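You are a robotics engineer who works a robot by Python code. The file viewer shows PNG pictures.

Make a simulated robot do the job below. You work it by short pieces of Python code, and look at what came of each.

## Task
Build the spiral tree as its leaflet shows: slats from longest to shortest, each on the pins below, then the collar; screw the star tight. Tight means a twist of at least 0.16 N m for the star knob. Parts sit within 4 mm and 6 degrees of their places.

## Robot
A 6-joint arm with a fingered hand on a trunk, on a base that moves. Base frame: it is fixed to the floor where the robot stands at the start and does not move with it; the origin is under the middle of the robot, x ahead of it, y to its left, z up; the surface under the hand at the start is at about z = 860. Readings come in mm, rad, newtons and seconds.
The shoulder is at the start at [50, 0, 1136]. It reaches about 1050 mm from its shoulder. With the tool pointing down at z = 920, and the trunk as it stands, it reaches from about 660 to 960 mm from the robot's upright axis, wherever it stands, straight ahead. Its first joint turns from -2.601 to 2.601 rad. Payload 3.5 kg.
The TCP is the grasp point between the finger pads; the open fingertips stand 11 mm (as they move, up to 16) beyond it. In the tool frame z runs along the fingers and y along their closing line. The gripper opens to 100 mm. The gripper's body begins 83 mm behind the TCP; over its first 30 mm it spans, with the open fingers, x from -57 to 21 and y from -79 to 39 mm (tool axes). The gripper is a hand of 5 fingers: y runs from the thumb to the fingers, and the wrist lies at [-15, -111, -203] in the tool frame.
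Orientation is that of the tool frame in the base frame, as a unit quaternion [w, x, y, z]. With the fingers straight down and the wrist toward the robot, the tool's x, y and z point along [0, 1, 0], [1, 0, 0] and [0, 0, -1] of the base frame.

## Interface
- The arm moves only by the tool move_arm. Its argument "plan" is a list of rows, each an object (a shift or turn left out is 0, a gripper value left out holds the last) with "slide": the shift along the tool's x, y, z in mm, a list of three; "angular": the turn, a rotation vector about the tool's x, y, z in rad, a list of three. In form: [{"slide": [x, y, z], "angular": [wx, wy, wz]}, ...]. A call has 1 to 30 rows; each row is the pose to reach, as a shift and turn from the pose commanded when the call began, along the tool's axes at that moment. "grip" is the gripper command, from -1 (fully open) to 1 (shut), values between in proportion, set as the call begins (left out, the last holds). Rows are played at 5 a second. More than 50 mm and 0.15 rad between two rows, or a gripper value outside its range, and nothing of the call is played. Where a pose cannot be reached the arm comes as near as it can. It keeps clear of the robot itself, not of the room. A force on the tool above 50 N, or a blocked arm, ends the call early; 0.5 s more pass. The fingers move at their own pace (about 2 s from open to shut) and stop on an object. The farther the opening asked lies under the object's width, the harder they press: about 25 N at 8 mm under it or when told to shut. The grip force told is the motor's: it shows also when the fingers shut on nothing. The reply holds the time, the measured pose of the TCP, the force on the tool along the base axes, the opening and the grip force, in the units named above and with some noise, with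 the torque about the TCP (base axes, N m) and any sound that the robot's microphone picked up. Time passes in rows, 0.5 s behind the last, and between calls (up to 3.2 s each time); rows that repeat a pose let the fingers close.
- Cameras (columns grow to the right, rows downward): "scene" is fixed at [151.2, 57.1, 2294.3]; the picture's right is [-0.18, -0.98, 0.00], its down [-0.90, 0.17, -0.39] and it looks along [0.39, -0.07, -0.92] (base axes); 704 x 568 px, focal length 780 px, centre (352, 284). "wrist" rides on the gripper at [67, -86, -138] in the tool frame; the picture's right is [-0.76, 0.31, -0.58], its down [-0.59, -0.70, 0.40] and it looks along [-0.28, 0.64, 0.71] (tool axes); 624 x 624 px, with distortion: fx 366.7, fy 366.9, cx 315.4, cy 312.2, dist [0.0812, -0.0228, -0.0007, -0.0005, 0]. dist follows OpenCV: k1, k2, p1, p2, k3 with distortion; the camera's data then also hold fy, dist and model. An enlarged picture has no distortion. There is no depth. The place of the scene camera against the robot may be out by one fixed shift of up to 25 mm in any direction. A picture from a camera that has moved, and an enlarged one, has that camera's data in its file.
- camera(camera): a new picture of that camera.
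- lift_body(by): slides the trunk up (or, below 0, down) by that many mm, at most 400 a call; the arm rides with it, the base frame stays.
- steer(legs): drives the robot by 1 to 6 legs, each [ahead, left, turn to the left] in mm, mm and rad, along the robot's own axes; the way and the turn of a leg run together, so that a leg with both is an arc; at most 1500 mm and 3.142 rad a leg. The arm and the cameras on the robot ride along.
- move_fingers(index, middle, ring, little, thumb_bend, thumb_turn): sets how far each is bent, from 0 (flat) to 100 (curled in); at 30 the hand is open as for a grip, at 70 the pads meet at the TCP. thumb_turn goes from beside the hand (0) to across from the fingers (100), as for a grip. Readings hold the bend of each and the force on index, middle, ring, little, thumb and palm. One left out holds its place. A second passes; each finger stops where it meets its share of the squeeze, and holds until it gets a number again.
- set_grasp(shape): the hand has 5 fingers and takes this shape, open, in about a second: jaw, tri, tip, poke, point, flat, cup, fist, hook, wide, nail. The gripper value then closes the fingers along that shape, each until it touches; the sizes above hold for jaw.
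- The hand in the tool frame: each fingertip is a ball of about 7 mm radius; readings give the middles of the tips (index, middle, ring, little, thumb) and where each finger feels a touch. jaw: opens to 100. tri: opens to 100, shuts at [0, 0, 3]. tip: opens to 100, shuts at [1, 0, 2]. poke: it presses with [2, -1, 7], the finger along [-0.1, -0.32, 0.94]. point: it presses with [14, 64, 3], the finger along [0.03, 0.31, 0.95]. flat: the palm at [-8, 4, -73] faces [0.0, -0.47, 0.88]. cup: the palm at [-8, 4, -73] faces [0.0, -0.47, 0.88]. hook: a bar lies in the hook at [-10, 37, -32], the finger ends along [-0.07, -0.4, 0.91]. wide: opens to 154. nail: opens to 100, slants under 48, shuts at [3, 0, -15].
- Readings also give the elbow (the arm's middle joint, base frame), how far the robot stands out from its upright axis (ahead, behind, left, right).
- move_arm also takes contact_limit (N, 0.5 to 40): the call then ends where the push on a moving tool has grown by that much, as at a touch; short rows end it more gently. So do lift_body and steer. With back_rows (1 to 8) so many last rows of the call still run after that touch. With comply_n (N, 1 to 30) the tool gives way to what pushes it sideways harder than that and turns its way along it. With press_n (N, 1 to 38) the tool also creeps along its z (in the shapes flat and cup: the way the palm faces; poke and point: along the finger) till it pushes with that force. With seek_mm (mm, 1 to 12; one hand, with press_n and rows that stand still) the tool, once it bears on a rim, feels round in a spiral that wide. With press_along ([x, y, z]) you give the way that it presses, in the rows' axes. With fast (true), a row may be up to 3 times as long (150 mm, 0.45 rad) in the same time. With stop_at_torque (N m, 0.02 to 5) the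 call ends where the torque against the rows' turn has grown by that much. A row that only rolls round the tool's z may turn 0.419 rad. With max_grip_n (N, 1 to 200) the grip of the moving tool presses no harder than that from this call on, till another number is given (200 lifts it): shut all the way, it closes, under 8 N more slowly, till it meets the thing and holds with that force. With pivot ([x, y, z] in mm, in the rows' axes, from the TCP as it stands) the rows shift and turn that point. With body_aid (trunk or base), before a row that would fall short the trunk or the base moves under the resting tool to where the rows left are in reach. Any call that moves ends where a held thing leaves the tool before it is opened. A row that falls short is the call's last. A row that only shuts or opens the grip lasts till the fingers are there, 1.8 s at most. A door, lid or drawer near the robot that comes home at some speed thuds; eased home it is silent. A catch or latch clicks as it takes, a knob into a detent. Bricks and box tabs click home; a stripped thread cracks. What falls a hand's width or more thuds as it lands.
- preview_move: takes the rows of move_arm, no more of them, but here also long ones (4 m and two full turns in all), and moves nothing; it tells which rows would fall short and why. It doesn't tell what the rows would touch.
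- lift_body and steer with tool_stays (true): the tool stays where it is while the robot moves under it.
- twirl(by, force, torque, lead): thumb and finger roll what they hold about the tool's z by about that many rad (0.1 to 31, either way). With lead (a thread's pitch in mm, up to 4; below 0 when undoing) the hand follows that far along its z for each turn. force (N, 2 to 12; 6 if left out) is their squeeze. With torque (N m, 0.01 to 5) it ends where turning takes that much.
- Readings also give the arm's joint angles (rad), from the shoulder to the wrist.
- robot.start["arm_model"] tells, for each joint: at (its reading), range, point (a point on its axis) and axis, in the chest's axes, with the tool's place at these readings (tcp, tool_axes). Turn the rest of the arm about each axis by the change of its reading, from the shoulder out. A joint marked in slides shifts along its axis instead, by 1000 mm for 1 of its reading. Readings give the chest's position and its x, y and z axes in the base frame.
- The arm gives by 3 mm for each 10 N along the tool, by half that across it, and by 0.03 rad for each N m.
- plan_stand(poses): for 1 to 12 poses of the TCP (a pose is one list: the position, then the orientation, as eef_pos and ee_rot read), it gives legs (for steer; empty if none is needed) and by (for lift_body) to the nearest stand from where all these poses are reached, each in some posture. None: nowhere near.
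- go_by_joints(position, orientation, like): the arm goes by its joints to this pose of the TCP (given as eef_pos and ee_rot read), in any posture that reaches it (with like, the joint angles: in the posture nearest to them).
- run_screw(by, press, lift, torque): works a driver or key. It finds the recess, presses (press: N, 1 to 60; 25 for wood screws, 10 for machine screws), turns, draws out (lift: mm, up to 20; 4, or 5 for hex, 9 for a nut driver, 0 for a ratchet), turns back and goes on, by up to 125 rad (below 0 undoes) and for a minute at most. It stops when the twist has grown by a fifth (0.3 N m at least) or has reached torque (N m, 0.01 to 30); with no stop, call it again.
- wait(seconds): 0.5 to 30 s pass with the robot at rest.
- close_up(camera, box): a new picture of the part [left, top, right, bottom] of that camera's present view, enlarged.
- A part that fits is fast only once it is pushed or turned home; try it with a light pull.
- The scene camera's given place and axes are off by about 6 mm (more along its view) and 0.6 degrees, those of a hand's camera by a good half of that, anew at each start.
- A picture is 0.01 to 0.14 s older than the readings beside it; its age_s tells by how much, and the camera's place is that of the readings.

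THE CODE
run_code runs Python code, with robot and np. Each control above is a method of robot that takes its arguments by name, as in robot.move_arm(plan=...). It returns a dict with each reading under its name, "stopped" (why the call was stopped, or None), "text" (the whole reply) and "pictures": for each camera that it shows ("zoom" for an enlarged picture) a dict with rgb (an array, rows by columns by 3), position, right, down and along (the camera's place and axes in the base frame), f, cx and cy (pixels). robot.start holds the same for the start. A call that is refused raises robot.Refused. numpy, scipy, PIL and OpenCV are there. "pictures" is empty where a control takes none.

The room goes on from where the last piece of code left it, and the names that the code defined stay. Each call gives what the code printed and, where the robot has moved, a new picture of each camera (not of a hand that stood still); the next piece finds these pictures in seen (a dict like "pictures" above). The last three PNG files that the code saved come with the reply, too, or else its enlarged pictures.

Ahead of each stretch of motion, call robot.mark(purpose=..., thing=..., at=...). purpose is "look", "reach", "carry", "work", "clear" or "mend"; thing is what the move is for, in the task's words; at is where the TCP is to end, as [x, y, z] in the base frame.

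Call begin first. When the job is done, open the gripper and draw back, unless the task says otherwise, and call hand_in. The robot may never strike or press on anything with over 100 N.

Request:
begin()

```text
The code runs in /workdir/runs/start0.
clock: 0.0
eef_pos: [595.2, -475.3, 1163.3]
ee_rot: [0.001, 0.707, 0.707, 0.0]
ft_force: [-0.4, -0.5, -0.5]
ft_torque: [0.01, 0.0, 0.01]
width: 100.0
grip_force: 0.2
shape: jaw
bend: [30.0, 30.0, 30.0, 30.0, 30.0, 98.0]
finger forces: [0.1, 0.0, 0.0, 0.0, 0.0, 0.0]
fingertips: [[6.1, 55.4, 0.5], [-10.8, 57.2, 4.4], [-28.2, 56.5, 0.3], [-42.9, 52.2, -21.2], [0.2, -57.6, 3.2]]
joint angles: [0.845, 1.911, 0.0, 0.213, 0.469, -1.461, -0.789]
elbow: [419.3, -414.9, 1333.8]
trunk travel left (down, up): [-631.0, 79.0]
robot x, y, heading: [-0.1, -0.2, 0.0]
stands out: [667.0, 310.0, 310.0, 542.0]
chest position: [0.6, 0.2, 1135.6]
chest axes: [[1.0, 0.0, -0.0005], [0.0, 1.0, 0.0005], [0.0005, -0.0005, 1.0]]
at 0 s; pictures: scene, wrist
```

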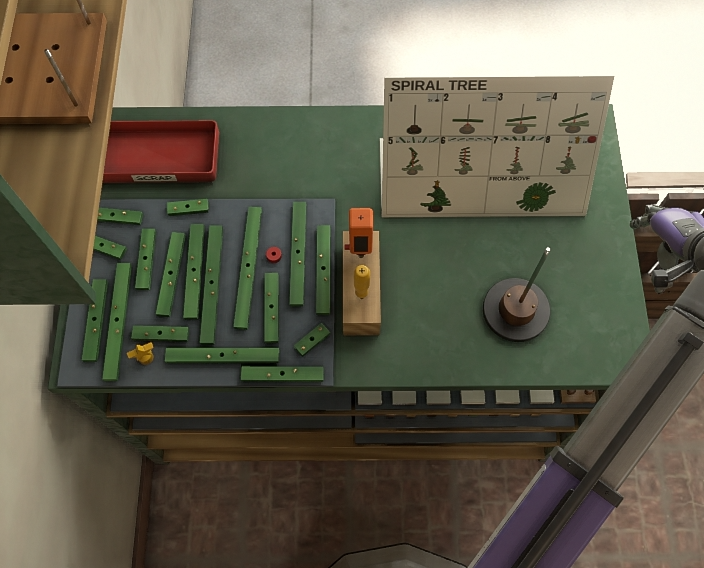

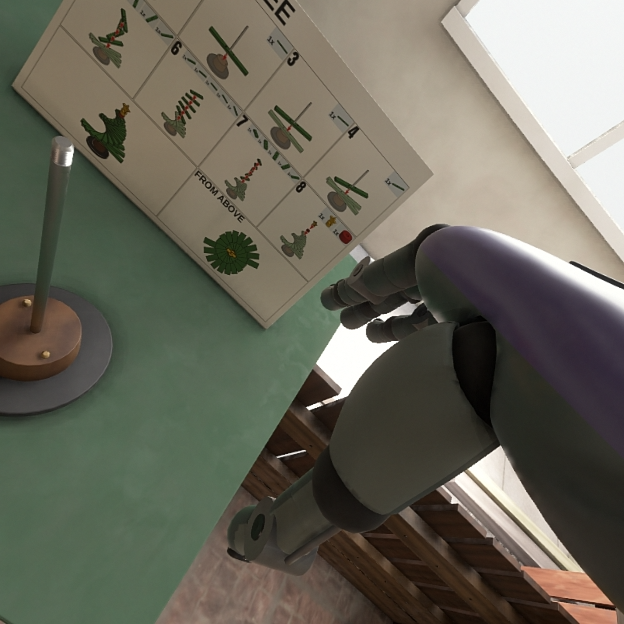

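```python
import json
from PIL import Image
print({k:(v if k!='pictures' else list(v.keys())) for k,v in robot.start.items() if k!='text'})
for n,p in robot.start['pictures'].items():
    print(n,{k:(v if k!='rgb' else v.shape) for k,v in p.items()})
def save(p,name):
    Image.fromarray(p['rgb']).save(name)
r=robot.close_up(camera='scene',box=[376,68,620,226]); save(r['pictures']['zoom'],'leaf.png'); print(r['text'])
r=robot.close_up(camera='scene',box=[56,186,346,396]); save(r['pictures']['zoom'],'parts.png')
r=robot.close_up(camera='scene',box=[466,236,576,346]); save(r['pictures']['zoom'],'stand.png')
```

```text
{'stopped': None, 'clock': 0.0, 'eef_pos': [595.2, -475.3, 1163.3], 'ee_rot': [0.001, 0.707, 0.707, 0.0], 'ft_force': [-0.4, -0.5, -0.5], 'ft_torque': [0.01, 0.0, 0.01], 'width': 100.0, 'grip_force': 0.2, 'shape': 'jaw', 'bend': [30.0, 30.0, 30.0, 30.0, 30.0, 98.0], 'finger forces': [0.1, 0.0, 0.0, 0.0, 0.0, 0.0], 'fingertips': [[6.1, 55.4, 0.5], [-10.8, 57.2, 4.4], [-28.2, 56.5, 0.3], [-42.9, 52.2, -21.2], [0.2, -57.6, 3.2]], 'joint angles': [0.845, 1.911, 0.0, 0.213, 0.469, -1.461, -0.789], 'elbow': [419.3, -414.9, 1333.8], 'trunk travel left (down, up)': [-631.0, 79.0], 'robot x, y, heading': [-0.1, -0.2, 0.0], 'stands out': [667.0, 310.0, 310.0, 542.0], 'chest position': [0.6, 0.2, 1135.6], 'chest axes': [[1.0, 0.0, -0.0005], [0.0, 1.0, 0.0005], [0.0005, -0.0005, 1.0]], 'pictures': ['scene', 'wrist'], 'arm_model': {'at': [0.84509, 1.91044, 0.0, 0.21328, 0.47002, -1.45997, -0.78889], 'range': [[-2.56563, 2.56563], [0.66323, 2.40855], [0.0, 0.0], [0.0, 0.33161], [-2.86234, 2.86234], [-2.00713, 2.00713], [-3.00197, 3.00197]], 'point': [[49.5, 0.5, -129.7], [49.4, 0.6, 0.3], [274.6, -253.3, 120.5], [420.6, -417.8, 198.4], [420.6, -417.8, 198.4], [483.2, -488.4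, 231.8], [522.3, -488.4, 179.9]], 'axis': [[0.0005, -0.0005, -1.0], [-0.748, -0.6637, 0.0], [0.0, 0.0, 0.0], [0.6256, -0.7051, 0.3338], [0.6256, -0.7051, 0.3338], [-0.5666, -0.7048, -0.4269], [0.6022, -0.0005, -0.7983]], 'slides': [False, False, False, True, False, False, False], 'tcp': [594.5, -473.5, 28.9], 'tool_axes': [[0.0001, 1.0, -0.0006], [1.0, -0.0001, 0.0005], [0.0005, -0.0006, -1.0]]}}
scene {'position': array([ 151.2,   57.1, 2294.3]), 'right': array([-0.1811, -0.9835,  0.    ]), 'down': array([-0.9038,  0.1665, -0.3942]), 'along': array([ 0.3877, -0.0714, -0.919 ]), 'f': 780.3, 'cx': 352.0, 'cy': 284.0, 'age_s': 0.054, 'rgb': (568, 704, 3)}
wrist {'position': array([ 510.1, -409.5, 1301.9]), 'right': array([ 0.3076, -0.7566,  0.577 ]), 'down': array([-0.7039, -0.589 , -0.3971]), 'along': array([ 0.6403, -0.284 , -0.7137]), 'f': 366.7, 'cx': 315.4, 'cy': 312.2, 'fy': 366.9, 'dist': array([ 0.0812, -0.0228, -0.0007, -0.0005,  0.    ]), 'model': 'radial', 'age_s': 0.036, 'rgb': (624, 624, 3)}
2.89 times; it has an f, cx and cy of its own
at 0 s; pictures: leaf.png, parts.png, stand.png
```

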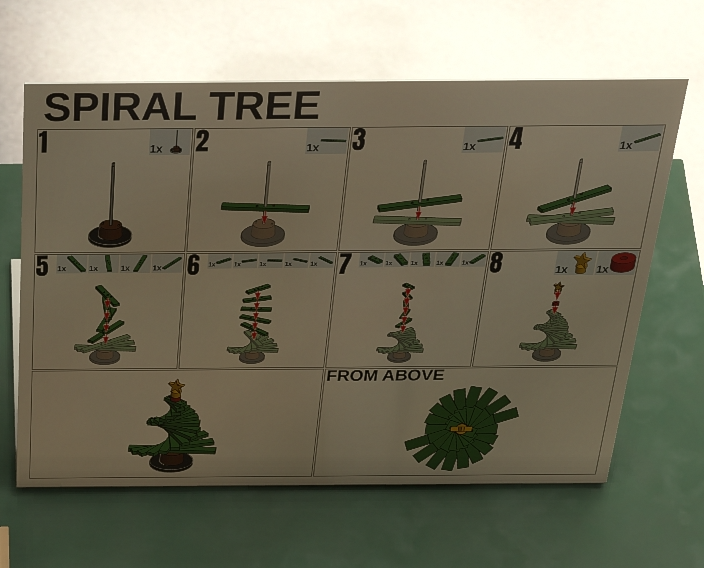

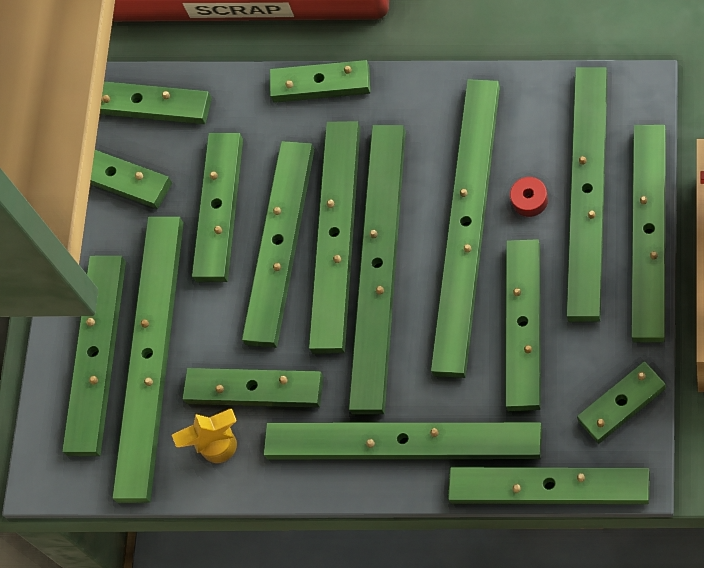

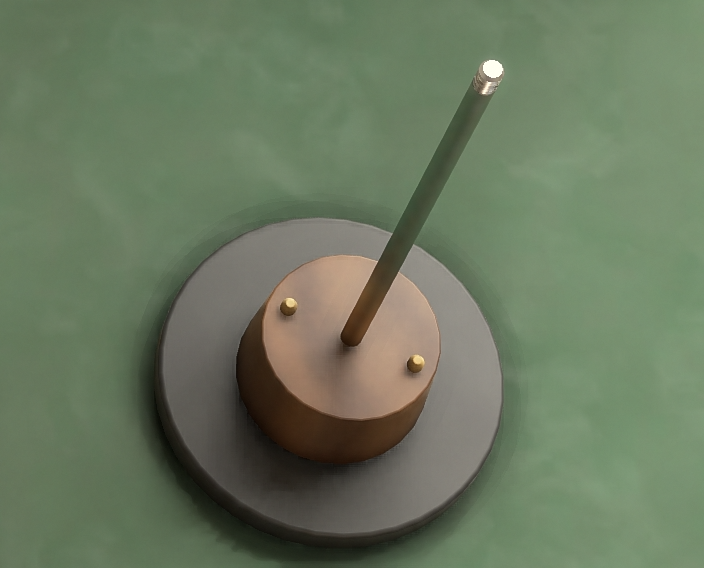

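```python
r=robot.close_up(camera='scene',box=[380,85,500,180]); save(r['pictures']['zoom'],'leaf1.png'); print(r['text'])
r=robot.close_up(camera='scene',box=[490,85,610,180]); save(r['pictures']['zoom'],'leaf2.png')
r=robot.close_up(camera='wrist',box=[60,0,400,340]); save(r['pictures']['zoom'],'leaf3.png')
print({k:(v if k!='rgb' else v.shape) for k,v in r['pictures']['zoom'].items()})
```

```text
5.87 times; it has an f, cx and cy of its own
{'position': array([ 510.1, -409.5, 1301.9]), 'right': array([ 0.3076, -0.7566,  0.577 ]), 'down': array([-0.7039, -0.589 , -0.3971]), 'along': array([ 0.6403, -0.284 , -0.7137]), 'f': 690.5, 'cx': 465.3, 'cy': 566.2, 'age_s': 0.036, 'rgb': (624, 624, 3)}
at 0 s; pictures: leaf1.png, leaf2.png, leaf3.png
```

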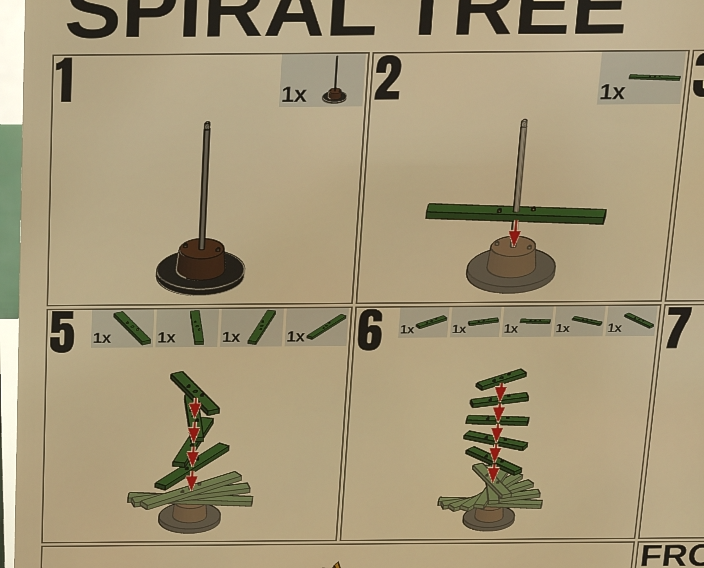

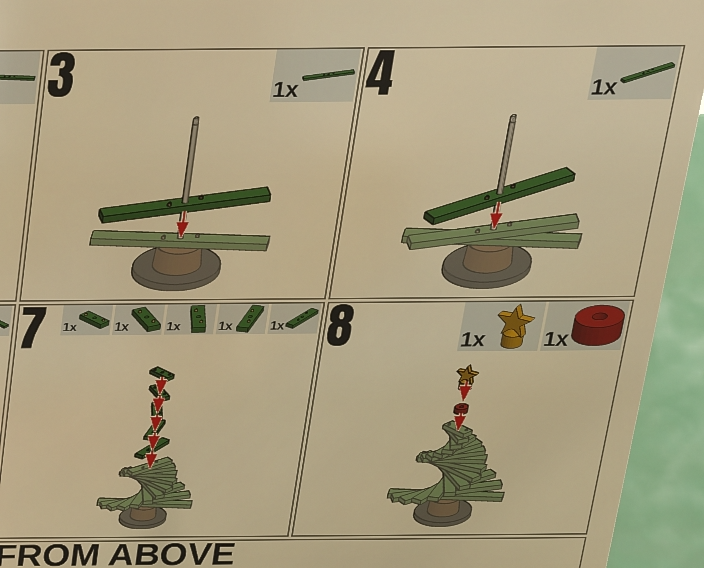

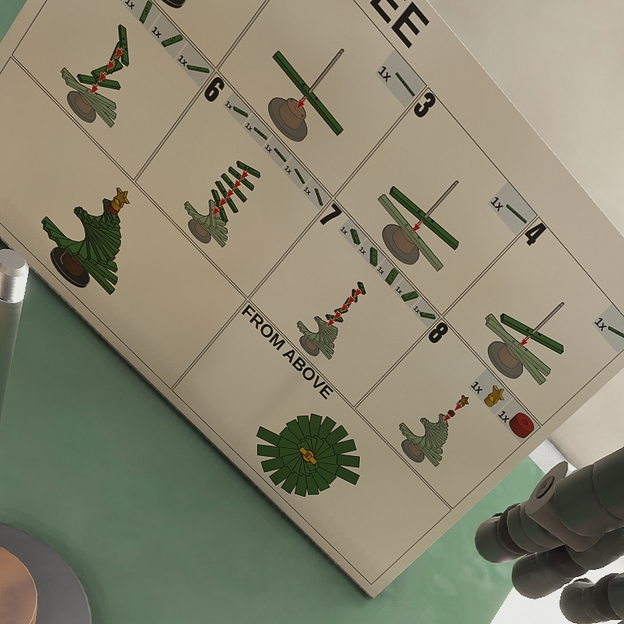

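```python
import cv2
def ray(p,u,v):
    if 'dist' in p and p.get('dist') is not None and np.any(np.array(p['dist'])!=0):
        K=np.array([[p['f'],0,p['cx']],[0,p.get('fy',p['f']),p['cy']],[0,0,1.]])
        xy=cv2.undistortPoints(np.array([[[u,v]]],float),K,np.array(p['dist'],float)).ravel()
        x,y=xy
    else:
        x=(u-p['cx'])/p['f']; y=(v-p['cy'])/p['f']
    d=x*np.array(p['right'])+y*np.array(p['down'])+np.array(p['along'])
    return np.array(p['position'],float), d/np.linalg.norm(d)
def onz(p,u,v,z):
    o,d=ray(p,u,v); return o+d*(z-o[2])/d[2]
def proj(p,P):
    P=np.atleast_2d(np.array(P,float))-np.array(p['position'])
    c=np.stack([P@np.array(p['right']),P@np.array(p['down']),P@np.array(p['along'])],1)
    x=c[:,0]/c[:,2]; y=c[:,1]/c[:,2]
    if 'dist' in p and p.get('dist') is not None:
        k1,k2,p1,p2,k3=p['dist']; r2=x*x+y*y; g=1+k1*r2+k2*r2**2+k3*r2**3
        x,y=x*g+2*p1*x*y+p2*(r2+2*x*x), y*g+p1*(r2+2*y*y)+2*p2*x*y
    return np.stack([p['f']*x+p['cx'],p.get('fy',p['f'])*y+p['cy']],1).squeeze()
def tri(obs):
    A=np.zeros((3,3));b=np.zeros(3)
    rs=[ray(p,u,v) for p,u,v in obs]
    for o,d in rs:
        M=np.eye(3)-np.outer(d,d);A+=M;b+=M@o
    X=np.linalg.solve(A,b)
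    return X,[np.linalg.norm(np.cross(X-o,d)) for o,d in rs]
np.set_printoptions(precision=2,suppress=True,linewidth=160)
S0=robot.start['pictures']['scene'];W0=robot.start['pictures']['wrist']
Z={}
for nm,box in dict(a=[70,190,190,287],b=[160,190,280,287],c=[230,190,350,287],d=[70,290,190,387],e=[160,290,280,387],f=[230,290,350,387],g=[70,240,190,337],h=[160,240,280,337],i=[230,240,350,337]).items():
    Z[nm]=robot.close_up(camera='scene',box=box)['pictures']['zoom']
for nm in 'adf': save(Z[nm],'z%s.png'%nm)
for uv in [(58,386),(334,386),(335,198),(548,249),(520,303),(273,253),(142,352),(610,104),(658,387),(50,388)]:
    print(uv,onz(S0,*uv,860))
print(tri([(S0,548,249),(W0,62,143)]))
```

```text
(58, 386) [650.41 531.38 860.  ]
(334, 386) [555.74  17.28 860.  ]
(335, 198) [955.96 -54.83 860.  ]
(548, 249) [ 760.28 -461.53  860.  ]
(520, 303) [ 655.82 -373.99  860.  ]
(273, 253) [852.9   91.33 860.  ]
(142, 352) [689.32 369.73 860.  ]
(610, 104) [1080.15 -696.36  860.  ]
(658, 387) [ 442.74 -585.59  860.  ]
(50, 388) [649.21 546.4  860.  ]
(array([ 620.39, -344.43, 1175.01]), [np.float64(6.076266629551887), np.float64(6.076266629551715)])
at 0 s; pictures: za.png, zd.png, zf.png
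```

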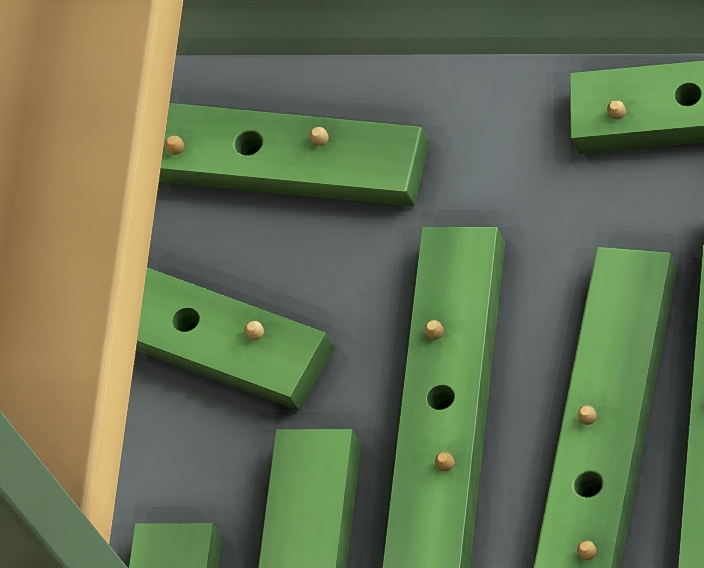

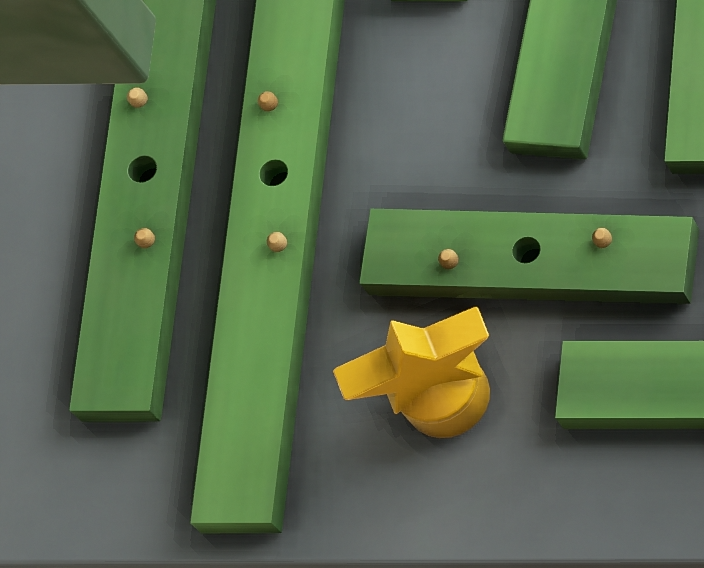

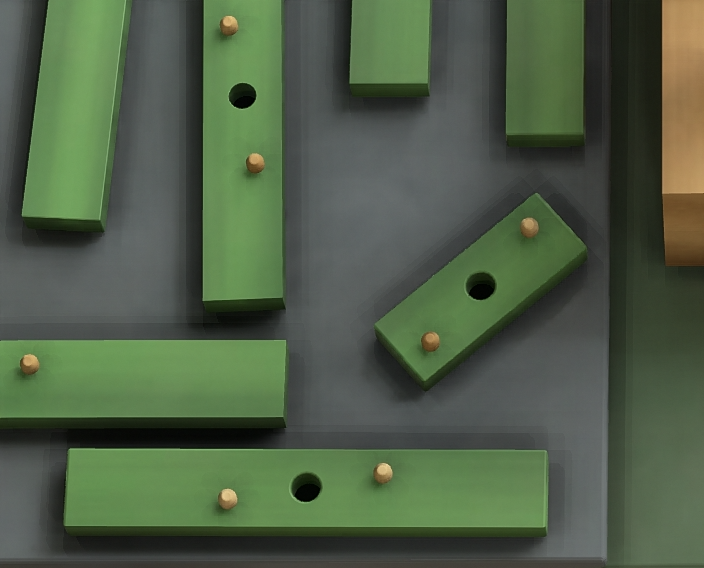

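```python
Zs=robot.close_up(camera='scene',box=[466,240,586,346])['pictures']['zoom']; save(Zs,'s1.png')
Zw=robot.close_up(camera='wrist',box=[0,125,300,425])['pictures']['zoom']; save(Zw,'s2.png')
Zh=robot.close_up(camera='scene',box=[584,190,704,310])['pictures']['zoom']; save(Zh,'s3.png')
from scipy.spatial.transform import Rotation as Rot
def Rq(q): return Rot.from_quat([q[1],q[2],q[3],q[0]]).as_matrix()
def qR(R):
    q=Rot.from_matrix(R).as_quat(); return [float(q[3]),float(q[0]),float(q[1]),float(q[2])]
st=robot.start
tips=np.array(st['fingertips'])@Rq(st['ee_rot']).T+st['eef_pos']
print(proj(Zh,tips)); print(proj(W0,tips))
```

```text
[[279.21 174.72]
 [321.06 167.43]
 [373.88 155.55]
 [440.46 130.18]
 [399.22 472.79]]
[[329.93 297.02]
 [348.32 315.1 ]
 [374.14 330.55]
 [418.88 337.62]
 [250.44 518.71]]
at 0 s; pictures: s1.png, s2.png, s3.png
```

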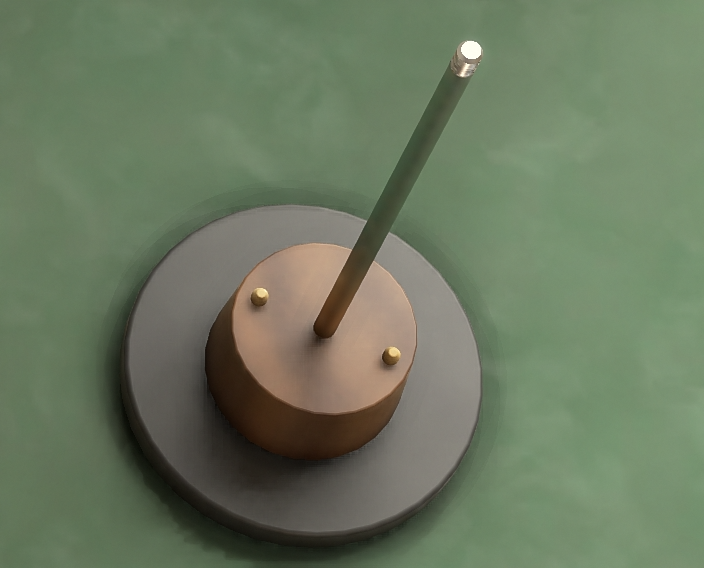

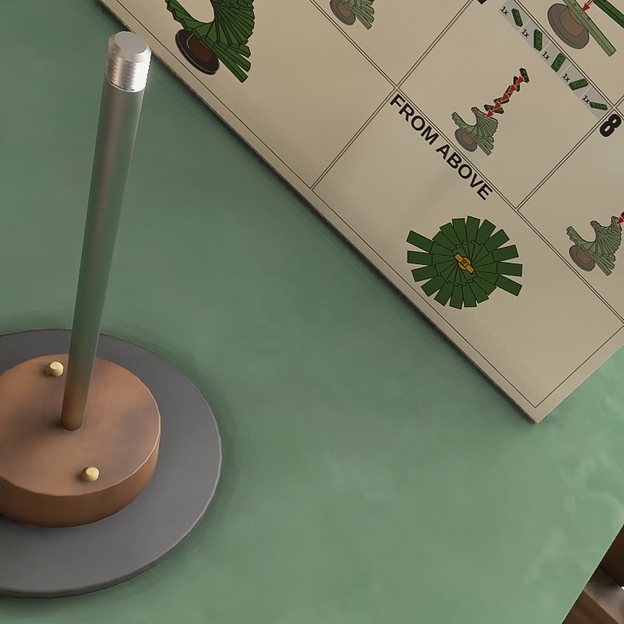

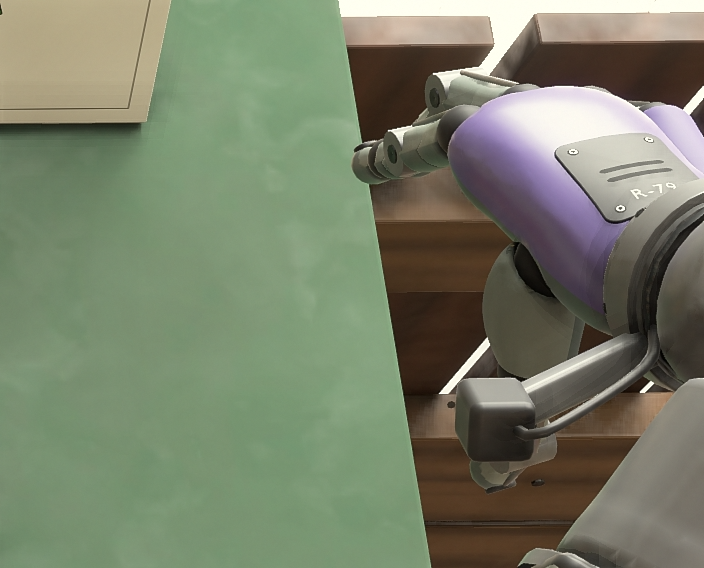

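```python
from scipy.optimize import least_squares
def adj(p,dp,dr):
    q=dict(p); R=Rot.from_rotvec(dr).as_matrix()
    q['position']=np.array(p['position'],float)+dp
    for k in('right','down','along'): q[k]=R@np.array(p[k],float)
    return q
ZL=robot.close_up(camera='scene',box=[376,68,620,226])['pictures']['zoom']
ZLw=robot.close_up(camera='wrist',box=[0,0,450,450])['pictures']['zoom']; save(ZLw,'s2.png')
Zt=robot.close_up(camera='wrist',box=[200,240,480,600])['pictures']['zoom']; save(Zt,'s3.png')
print(proj(Zt,tips))
```

```text
[[295.27 101.29]
 [328.1  133.58]
 [374.09 161.12]
 [453.12 173.56]
 [156.01 488.84]]
at 0 s; pictures: s2.png, s3.png
```

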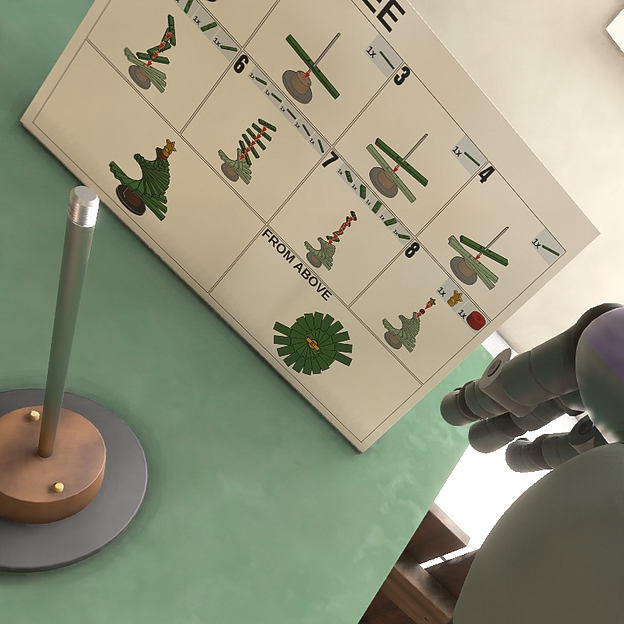

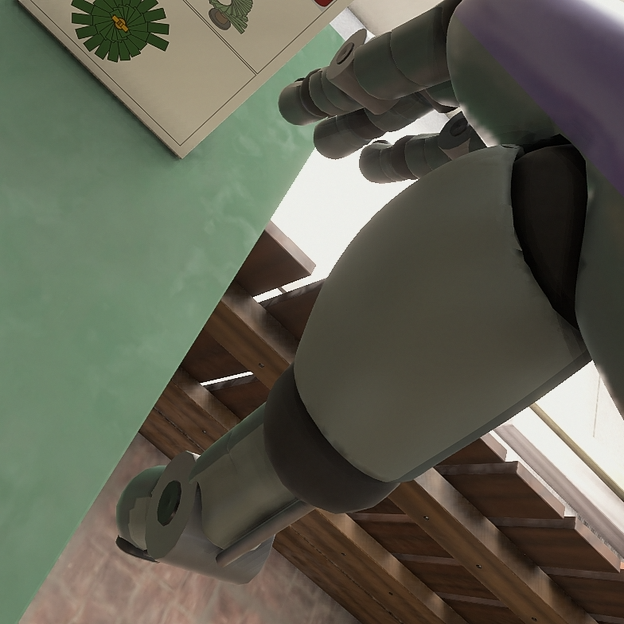

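```python
pairs=dict(
 tip=[(Zs,471,49),(Zw,128,44)],
 foot=[(Zs,324,329),(Zw,72,423)],
 p1=[(Zs,261,294),(Zw,54,366)],
 p2=[(Zs,393,352),(Zw,91,471)],
 LTR=[(ZL,688.5,79),(ZLw,599.5,233)],
 LBR=[(ZL,607,483),(ZLw,363,450)],
 LBL=[(ZL,16.5,487),(ZLw,21,120)],
 LM=[(ZL,313,476),(ZLw,211,291)],
)
names=list(pairs)
def resid(x):
    dps,drs,dpw,drw=x[0:3],x[3:6],x[6:9],x[9:12]
    P=x[12:].reshape(-1,3); r=[]
    for n,X in zip(names,P):
        (a,u,v),(b,u2,v2)=pairs[n]
        r+=list((proj(adj(a,dps,drs),X)-[u,v])/1.0); r+=list((proj(adj(b,dpw,drw),X)-[u2,v2])/1.0)
    r+=list(dps/15)+list(drs/0.007)+list(dpw/2)+list(drw/0.004)
    r+=list((P[0,:2]-P[1,:2])/0.3)+[(P[2,2]-P[3,2])/0.3,(P[5,2]-P[6,2])/0.5,(P[5,2]-863)/5]
    r+=list((proj(adj(Zh,dps,drs),tips[0])-[371,163])/4)
    r+=list((proj(adj(Zt,dpw,drw),tips[0])-[302,103])/2)+list((proj(adj(Zt,dpw,drw),tips[2])-[380,162])/2)
    return np.array(r)
x0=np.concatenate([np.zeros(12)]+[tri(pairs[n])[0] for n in names])
s=least_squares(resid,x0,x_scale='jac'); x=s.x
print(x[:3],x[3:6]*1000,x[6:9],x[9:12]*1000,s.cost)
for n,X in zip(names,x[12:].reshape(-1,3)): print(n,X)
print(s.fun)
DS=(x[0:3].copy(),x[3:6].copy())
def SC(p): return adj(p,*DS)
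# ortho mosaic
def ortho(pics,z,xr,yr,res=0.4,ang=0):
    xs=np.arange(xr[1],xr[0],-res); ys=np.arange(yr[1],yr[0],-res)
    X,Y=np.meshgrid(xs,ys,indexing='ij')
    P=np.stack([X.ravel(),Y.ravel(),np.full(X.size,z)],1)
    out=np.zeros(X.shape+(3,),np.uint8); best=np.full(X.shape,-1e9)
    for p in pics:
        uv=proj(p,P).reshape(X.shape+(2,)).astype(np.float32); h,w=p['rgb'].shape[:2]
        m=np.minimum(np.minimum(uv[...,0],w-1-uv[...,0]),np.minimum(uv[...,1],h-1-uv[...,1]))
        im=cv2.remap(p['rgb'],uv[...,0],uv[...,1],cv2.INTER_LINEAR)
        k=(m>best)&(m>0); out[k]=im[k]; best[k]=m[k]
    return out
o=ortho([SC(p) for p in Z.values()],874,(520,1040),(-90,540),0.5)
Image.fromarray(o).save('ortho.png')
```

```text
[-4.63 23.78  4.03] [5.   0.44 8.45] [ 0.8   1.45 -1.56] [-0.46  1.02 -1.28] 8.17860032704991
tip [ 639.04 -326.43 1142.67]
foot [ 639.06 -326.33  912.17]
p1 [ 653.93 -305.93  918.04]
p2 [ 624.17 -346.29  918.06]
LTR [ 968.33 -548.93 1123.64]
LBR [ 817.51 -522.03  864.97]
LBL [ 888.88 -105.05  864.91]
LM [ 856.47 -314.56  873.08]
[-0.2  -0.11 -0.1  -0.01  0.29  0.39  0.34 -0.24  0.18  0.41  0.18 -0.52 -0.01  0.46  0.31 -0.35 -0.33  0.07  0.43  0.23 -0.93 -0.21  0.66  1.23  0.34 -0.62
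 -0.67  0.16  0.35 -1.01 -1.23  0.63 -0.31  1.59  0.27  0.71  0.06  1.21  0.4   0.73 -0.78 -0.11  0.25 -0.32 -0.05 -0.31 -0.05  0.13  0.39  0.14 -0.93 -0.56
 -0.21 -0.06  0.3 ]
at 0 s; pictures: ortho.png
```

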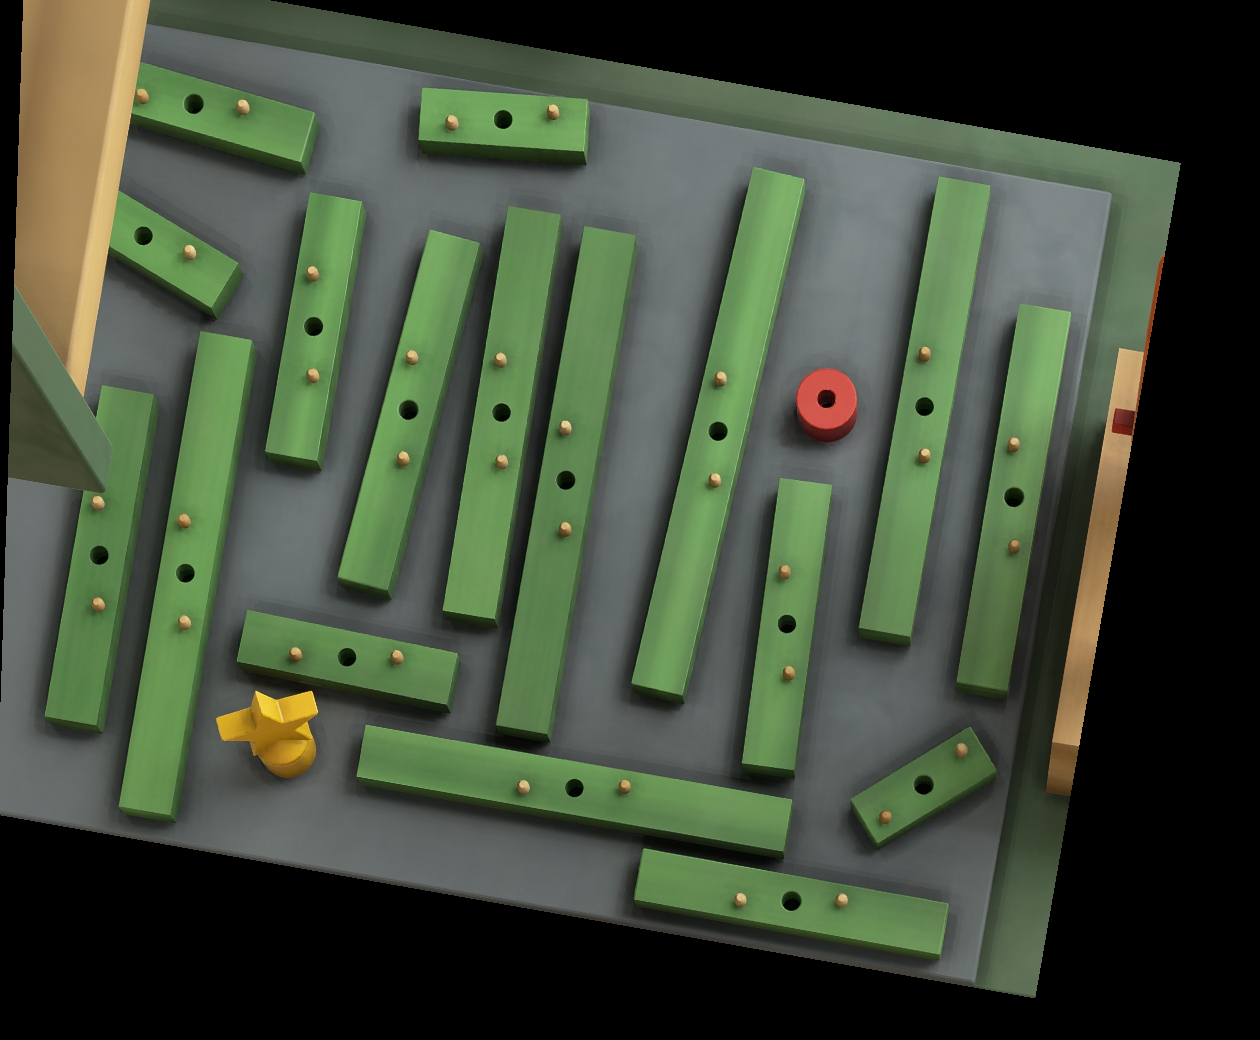

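```python
import time
Zb=robot.close_up(camera='scene',box=[300,195,440,345])['pictures']['zoom']; save(Zb,'s1.png')
Zc=robot.close_up(camera='scene',box=[0,0,400,470])['pictures']['zoom']; save(Zc,'s2.png')
# rectify the from-above panel
Zf=robot.close_up(camera='scene',box=[480,160,598,240])['pictures']['zoom']
P=dict(zip(names,x[12:].reshape(-1,3)))
e1=P['LBR']-P['LBL']; e1/=np.linalg.norm(e1); e2=P['LTR']-P['LBR']; e2-=e1*(e2@e1); e2/=np.linalg.norm(e2)
a,b=np.meshgrid(np.arange(-170,-40,0.15),np.arange(120,0,-0.15))
uv=proj(SC(Zf),(P['LBR']+a[...,None]*e1+b[...,None]*e2).reshape(-1,3)).reshape(a.shape+(2,)).astype(np.float32)
im=cv2.remap(Zf['rgb'],uv[...,0],uv[...,1],cv2.INTER_CUBIC)
Image.fromarray(np.clip(im*1.5,0,255).astype(np.uint8)).save('s3.png')
for uv,z in [((140,460),0),((132,568),0),((190,0),0),((183,105),0),((50,388),860),((658,387),860),((97,303),860),((97,303),1300),((97,303),1500),((125,0),1300),((125,0),1500)]:
    p=onz(SC(S0),*uv,z); print(uv,p,'u',p[:2]@[0.172,0.985],'v',p[:2]@[0.985,-0.172])
```

```text
(140, 460) [672.99 629.56   0.  ] u 735.8655485035237 v 554.607569095973
(132, 568) [378.47 671.54   0.  ] u 726.5616451673357 v 257.284179277552
(190, 0) [2379.08  325.2     0.  ] u 729.52604623816 v 2287.4559281510096
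(183, 105) [1902.92  394.18    0.  ] u 715.5727273735853 v 1806.5802513401052
(50, 388) [641.94 583.74 860.  ] u 685.3958824906889 v 531.9052952683903
(658, 387) [ 443.03 -552.46  860.  ] u -467.97644362641086 v 531.408733367298
(97, 303) [801.45 487.62 860.  ] u 618.1519891276469 v 705.5562102596983
(97, 303) [ 601.12  363.19 1300.  ] u 461.13636131772597 v 529.6293295718228
(97, 303) [ 510.05  306.64 1500.  ] u 389.7656214041256 v 449.66256562278846
(125, 0) [1135.36  292.75 1300.  ] u 483.6387693165074 v 1067.9723190021236
(125, 0) [ 937.27  250.3  1500.  ] u 407.76004138126206 v 880.1573750707619
at 0 s; pictures: s1.png, s2.png, s3.png
```

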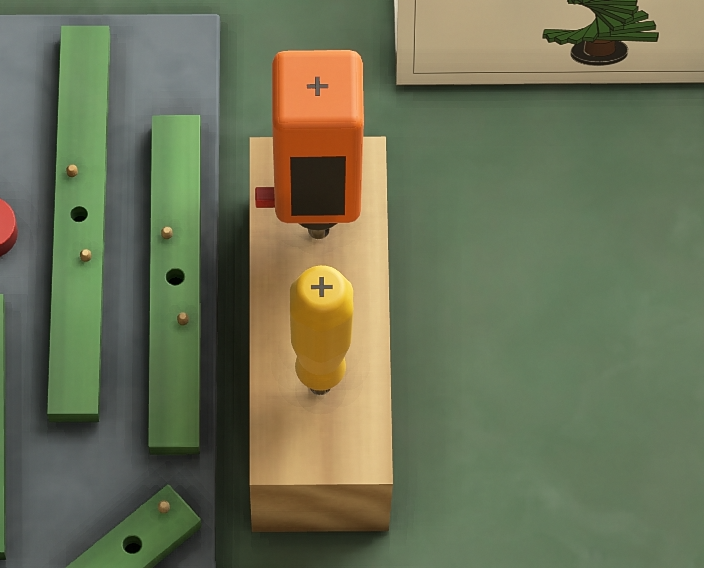

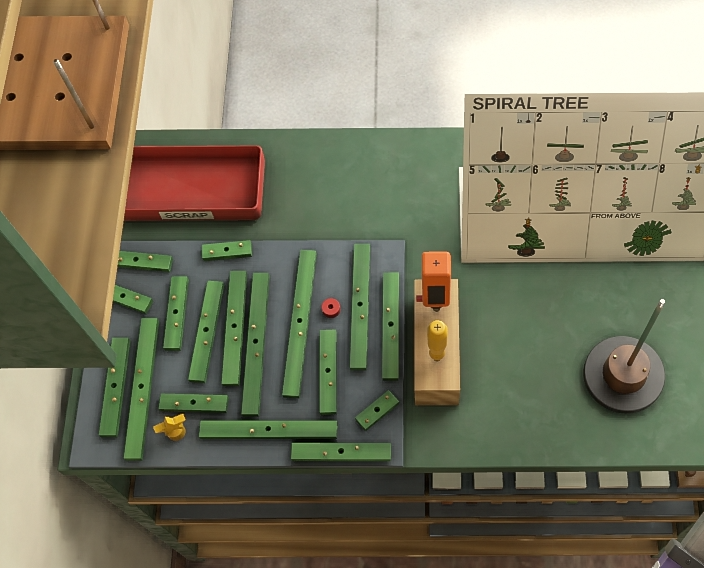

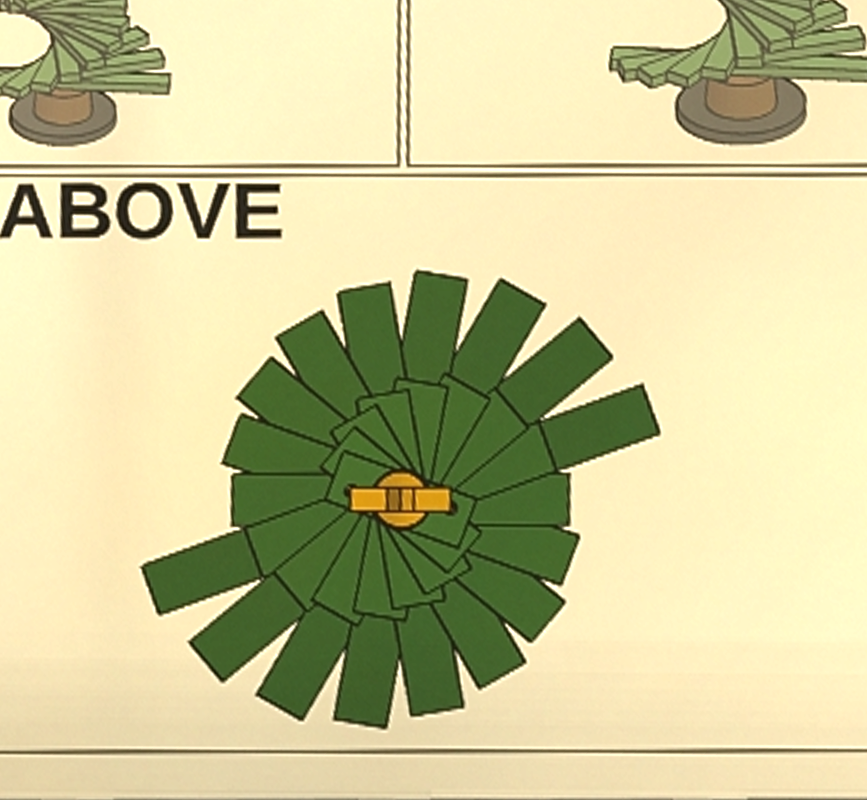

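```python
def vert(p,base_uv,zb,top_uv):
    b=onz(p,*base_uv,zb); zs=np.arange(zb,zb+400,0.5)
    e=[np.linalg.norm(proj(p,[b[0],b[1],z])-top_uv) for z in zs]; i=int(np.argmin(e)); return b,zs[i],e[i]
zb=SC(Zb)
b,h,e=vert(zb,(389,531),860,(392,485)); print('block',b,h,e)
print([onz(zb,*uv,h) for uv in [(251,485),(392,485),(386,137),(250,137)]])
print('yellow',vert(zb,(320,392),h,(321,287)))
print('orange',vert(zb,(319,236),h,(318,86)))
print('star',vert(SC(Z['d']),(445,400),862,(402,334)))
# slats
def o2w(c,r): return np.array([1040-0.5*r,540-0.5*c])
raw=dict(A=[(718,431),(778.5,173),(657,689.5)],B=[(566,480),(610.5,230.5),(522.5,730.5)],C=[(185,573),(226.5,335.5),(146,811)],
D=[(924,406),(964.5,181.5),(884.5,632.5)],E=[(574,788),(361.5,750.5),(787.5,825.5)],F=[(501,412),(535,210.5),(469,615)],
G=[(1014,497),(1045.5,308),(981.5,687)],H=[(408,410),(455,236.5),(363,584)],I=[(99,555),(128,390),(71.5,721)],J=[(791,901),(638.5,874.5),(944,929.5)],
K=[(787,624),(806,481.5),(768,767.5)],L=[(313,326),(336,197),(291.5,456.5)],M=[(194,103),(80,67.5),(308,138.5)],N=[(347,657),(242,635.5),(452.5,679.5)],
O=[(143,236),(61,186),(225,286)],P=[(503,119),(420.5,114),(586.5,125)],Q=[(923,785),(864,822),(984,749)])
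SL={}
for n,(c,a,b) in raw.items():
    d=o2w(*a)-o2w(*b); SL[n]=dict(c=o2w(*c),th=np.degrees(np.arctan2(d[1],d[0])),L=np.linalg.norm(d))
    print(n,SL[n]['c'],round(SL[n]['th'],1),round(SL[n]['L'],1))
# arm model
am=robot.start['arm_model']
def FK(q,chest):
    T=np.eye(4)
    for i in range(7):
        a=np.array(am['axis'][i]);p=np.array(am['point'][i]);dq=q[i]-am['at'][i]
        if not a.any(): continue
        M=np.eye(4)
        if am['slides'][i]: M[:3,3]=a*1000*dq
        else:
            R=Rot.from_rotvec(a/np.linalg.norm(a)*dq).as_matrix(); M[:3,:3]=R; M[:3,3]=p-R@p
        T=T@M
    return T[:3,:3]@np.array(am['tcp'])+T[:3,3]+chest, T[:3,:3]@np.array(am['tool_axes']).T
def Rpsi(psi):
    a=np.radians(psi); return np.array([[-np.sin(a),np.cos(a),0],[np.cos(a),np.sin(a),0],[0,0,-1.]]).T
def IK(p,R,chest,q0):
    idx=[0,1,3,4,5,6]
    def f(x):
        q=np.zeros(7);q[idx]=x;pp,RR=FK(q,chest)
        return np.r_[(pp-p)/200,Rot.from_matrix(RR@R.T).as_rotvec()]
    s=least_squares(f,np.array(q0)[idx]); q=np.zeros(7);q[idx]=s.x; return q,s.cost
print(FK(st['joint angles'],np.array(st['chest position'])))
for psi in [-150,-120,-90,-60,-30,0,30,60]:
  for z in (920,1170):
    R=Rpsi(psi); p=np.array([639,-326,z])-35*R[:,0]
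    print(psi,z,IK(p,R,np.array([100,60,1200.]),st['joint angles'])[0])
```

```text
block [636.84 -53.05 860.  ] 928.0 0.8743595653938746
[array([649.16,  15.89, 928.  ]), array([637.01, -52.66, 928.  ]), array([826.58, -85.58, 928.  ]), array([838.96, -16.03, 928.  ])]
yellow (array([691.97, -26.46, 928.  ]), np.float64(1056.5), np.float64(0.8224252000089088))
orange (array([776.83, -41.25, 928.  ]), np.float64(1091.0), np.float64(3.2053761700225287))
star (array([668.56, 399.49, 862.  ]), np.float64(925.0), np.float64(8.270936377655147))
A [824.5 181. ] -13.2 265.3
B [800. 257.] -10.0 253.8
C [753.5 447.5] -9.6 241.1
D [837.  78.] -10.1 229.0
E [646. 253.] 80.0 216.3
F [834.  289.5] -9.3 204.9
G [791.5  33. ] -9.6 192.2
H [835. 336.] -14.8 179.7
I [762.5 490.5] -9.7 167.9
J [589.5 144.5] 79.8 155.2
K [728.  146.5] -7.6 144.3
L [877.  383.5] -9.7 131.6
M [988.5 443. ] 72.7 119.4
N [711.5 366.5] 78.2 107.5
O [922.  468.5] 58.6 96.0
P [980.5 288.5] 86.2 83.2
Q [647.5  78.5] 121.3 70.2
(array([ 594.66, -473.05, 1164.65]), array([[-0.,  1., -0.],
       [ 1.,  0., -0.],
       [-0., -0., -1.]]))
-150 920 [ 0.47  1.45  0.    0.15 -0.55 -1.8   2.11]
-150 1170 [ 0.47  1.84  0.    0.17 -0.64 -2.12  1.88]
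-120 920 [ 0.49  1.43  0.    0.09 -0.65 -1.49  1.68]
-120 1170 [ 0.49  1.87  0.    0.11 -0.67 -1.83  1.42]
-90 920 [ 0.56  1.42  0.    0.04 -0.6  -1.12  1.2 ]
-90 1170 [ 0.56  1.89  0.    0.07 -0.54 -1.52  0.94]
-60 920 [ 0.68  1.42  0.    0.03 -0.3  -0.83  0.5 ]
-60 1170 [ 0.68  1.9   0.    0.05 -0.23 -1.3   0.36]
-30 920 [ 0.79  1.42  0.    0.05  0.22 -0.81 -0.37]
-30 1170 [ 0.79  1.89  0.    0.07  0.17 -1.26 -0.27]
0 920 [ 0.86  1.44  0.    0.1   0.55 -1.05 -1.04]
0 1170 [ 0.86  1.86  0.    0.12  0.48 -1.42 -0.82]
30 920 [ 0.86  1.45  0.    0.17  0.65 -1.36 -1.49]
30 1170 [ 0.86  1.83  0.    0.18  0.64 -1.67 -1.26]
60 920 [ 0.82  1.46  0.    0.22  0.62 -1.66 -1.87]
60 1170 [ 0.82  1.81  0.    0.24  0.67 -1.94 -1.66]
at 0 s; pictures: none, as the robot has not moved
```

```python
rng=np.array(am['range'])
def qguess(p,psi,chest):
    R=Rpsi(psi); w=p-15*R[:,0]-111*R[:,1]-203*R[:,2]; d=w-chest-[49.5,0,0]
    az=np.arctan2(d[1],d[0]); D=np.radians(psi)-az
    return [-az,np.pi/2+np.arcsin(d[2]/np.linalg.norm(d)),0,(np.linalg.norm(d)-480)/1000,0.6*np.sin(D),-1.4+0.5*np.cos(D),-D]
def ik(p,psi,chest):
    q,c=IK(np.array(p,float),Rpsi(psi),np.array(chest,float),qguess(np.array(p,float),psi,np.array(chest,float)))
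    bad=[i for i in (0,1,3,4,5,6) if not rng[i,0]<=q[i]<=rng[i,1]]
    return q,bad
ch=[80,140,1205]
opts=dict(A=[76.8,-103.2],B=[80,-100],C=[80.4],D=[-100],E=[170,-10],F=[80.7,-99.3],G=[-99.6],H=[75,-105],I=[80],J=[170,-10],K=[-97.6],L=[80,-100],M=[-17],N=[-12],O=[-31],P=[-4],Q=[31])
for n,ps in opts.items():
    for psi in ps:
        p=np.r_[SL[n]['c'],874]-35*Rpsi(psi)[:,0]
        print(n,psi,*ik(p,psi,ch),ik(p+[0,0,80],psi,ch)[1])
for k in range(9):
    for psi in (-26.6+20*k,-206.6+20*k):
        if -130<psi<80:
            p=np.array([639,-326,1180])-35*Rpsi(psi)[:,0]
            print(k,round(psi),*ik(p,psi,ch),ik(p-[0,0,260],psi,ch)[1])
```

```text
A 76.8 [ 0.11  1.39  0.    0.25  0.66 -1.36 -1.58] [] []
A -103.2 [-0.23  1.39  0.    0.22 -0.57 -1.69  2.05] [] []
B 80 [ 0.    1.39  0.    0.23  0.66 -1.32 -1.54] [] []
B -100 [-0.35  1.38  0.    0.21 -0.55 -1.72  2.11] [] []
C 80.4 [-0.28  1.38  0.    0.21  0.64 -1.15 -1.32] [] []
D -100 [-0.08  1.38  0.    0.21 -0.62 -1.57  1.89] [] []
E 170 [-0.22  1.38  0.    0.18  0.26 -1.97 -2.72] [] [5]
E -10 [-0.2   1.26  0.   -0.05 -0.36 -0.69  0.59] [3] [3]
F 80.7 [-0.04  1.4   0.    0.27  0.66 -1.31 -1.51] [] []
F -99.3 [-0.38  1.39  0.    0.26 -0.55 -1.74  2.11] [] []
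G -99.6 [-0.02  1.37  0.    0.16 -0.63 -1.52  1.84] [] []
H 75 [-0.1   1.4   0.    0.26  0.64 -1.21 -1.38] [] []
H -105 [-0.43  1.4   0.    0.29 -0.5  -1.82  2.24] [] []
I 80 [-0.34  1.39  0.    0.23  0.62 -1.12 -1.26] [] []
J 170 [-0.06  1.35  0.    0.11  0.15 -1.98 -2.89] [] [5]
J -10 [ 0.08  1.21  0.   -0.11 -0.11 -0.57  0.17] [3] [3]
K -97.6 [-0.21  1.35  0.    0.11 -0.6  -1.6   1.98] [] []
L 80 [-0.16  1.41  0.    0.32  0.65 -1.24 -1.4 ] [] []
L -100 [-0.47  1.41  0.    0.33 -0.52 -1.8   2.19] [3] []
M -17 [-0.37  1.41  0.    0.32 -0.48 -0.93  0.86] [] []
N -12 [-0.41  1.32  0.    0.04 -0.49 -0.83  0.86] [] []
O -31 [-0.47  1.4   0.    0.28 -0.61 -1.11  1.21] [] []
P -4 [-0.14  1.4   0.    0.28 -0.18 -0.77  0.3 ] [] []
Q 31 [ 0.35  1.31  0.    0.01  0.61 -0.96 -1.16] [] [3]
0 -27 [ 0.87  1.86  0.    0.15  0.25 -1.26 -0.41] [] []
1 -7 [ 0.91  1.84  0.    0.18  0.45 -1.38 -0.77] [] []
2 13 [ 0.92  1.83  0.    0.22  0.58 -1.54 -1.09] [] []
3 33 [ 0.91  1.81  0.    0.26  0.65 -1.72 -1.36] [] []
4 53 [ 0.88  1.8   0.    0.3   0.67 -1.9  -1.62] [] []
4 -127 [ 0.58  1.84  0.    0.18 -0.67 -1.82  1.45] [] []
5 73 [ 0.84  1.79  0.    0.33  0.63 -2.07 -1.89] [5] []
5 -107 [ 0.61  1.86  0.    0.15 -0.61 -1.61  1.15] [] []
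6 -87 [ 0.67  1.87  0.    0.12 -0.47 -1.42  0.81] [] []
7 -67 [ 0.74  1.87  0.    0.12 -0.26 -1.28  0.42] [] []
8 -47 [ 0.81  1.87  0.    0.12  0.   -1.22 -0.  ] [] []
at 0 s; pictures: none, as the robot has not moved
```

```python
LOG=[]
def show(r,keys=('stopped','clock','eef_pos','ee_rot','ft_force','ft_torque','width','grip_force')):
    global LAST; LAST=r; LOG.append(r)
    print({k:r.get(k) for k in keys})
    return r
robot.mark(purpose='reach',thing='longest slat',at=[860,173,872])
r=show(robot.lift_body(by=70))
r=show(robot.steer(legs=[[80,140,0]])); print(r['text'])
```

```text
{'stopped': None, 'clock': 1.4, 'eef_pos': [594.7, -473.3, 1232.7], 'ee_rot': [-0.001, 0.707, 0.707, 0.0], 'ft_force': [0.2, 0.6, -0.4], 'ft_torque': [0.01, -0.01, 0.01], 'width': 100.0, 'grip_force': 0.0}
{'stopped': None, 'clock': 3.2, 'eef_pos': [675.2, -334.6, 1233.9], 'ee_rot': [0.0, 0.707, 0.707, -0.001], 'ft_force': [-0.3, -0.5, -0.1], 'ft_torque': [0.03, 0.0, 0.01], 'width': 100.0, 'grip_force': 0.1}
clock: 3.2
eef_pos: [675.2, -334.6, 1233.9]
ee_rot: [0.0, 0.707, 0.707, -0.001]
ft_force: [-0.3, -0.5, -0.1]
ft_torque: [0.03, 0.0, 0.01]
width: 100.0
grip_force: 0.1
shape: jaw
bend: [30.0, 30.0, 30.0, 30.0, 30.0, 98.0]
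finger forces: [0.1, 0.1, 0.1, 0.0, 0.0, 0.0]
fingertips: [[6.1, 55.4, 0.5], [-10.8, 57.2, 4.4], [-28.2, 56.5, 0.3], [-42.9, 52.2, -21.2], [0.2, -57.6, 3.2]]
joint angles: [0.845, 1.915, 0.0, 0.215, 0.469, -1.464, -0.787]
elbow: [499.6, -278.7, 1403.3]
trunk travel left (down, up): [-699.0, 11.0]
robot x, y, heading: [81.9, 141.2, 0.0]
stands out: [667.0, 346.0, 313.0, 542.0]
chest position: [81.1, 140.3, 1203.3]
chest axes: [[1.0, -0.0001, -0.0006], [0.0001, 1.0, 0.0004], [0.0006, -0.0004, 1.0]]
at 3 s; pictures: scene, wrist
```

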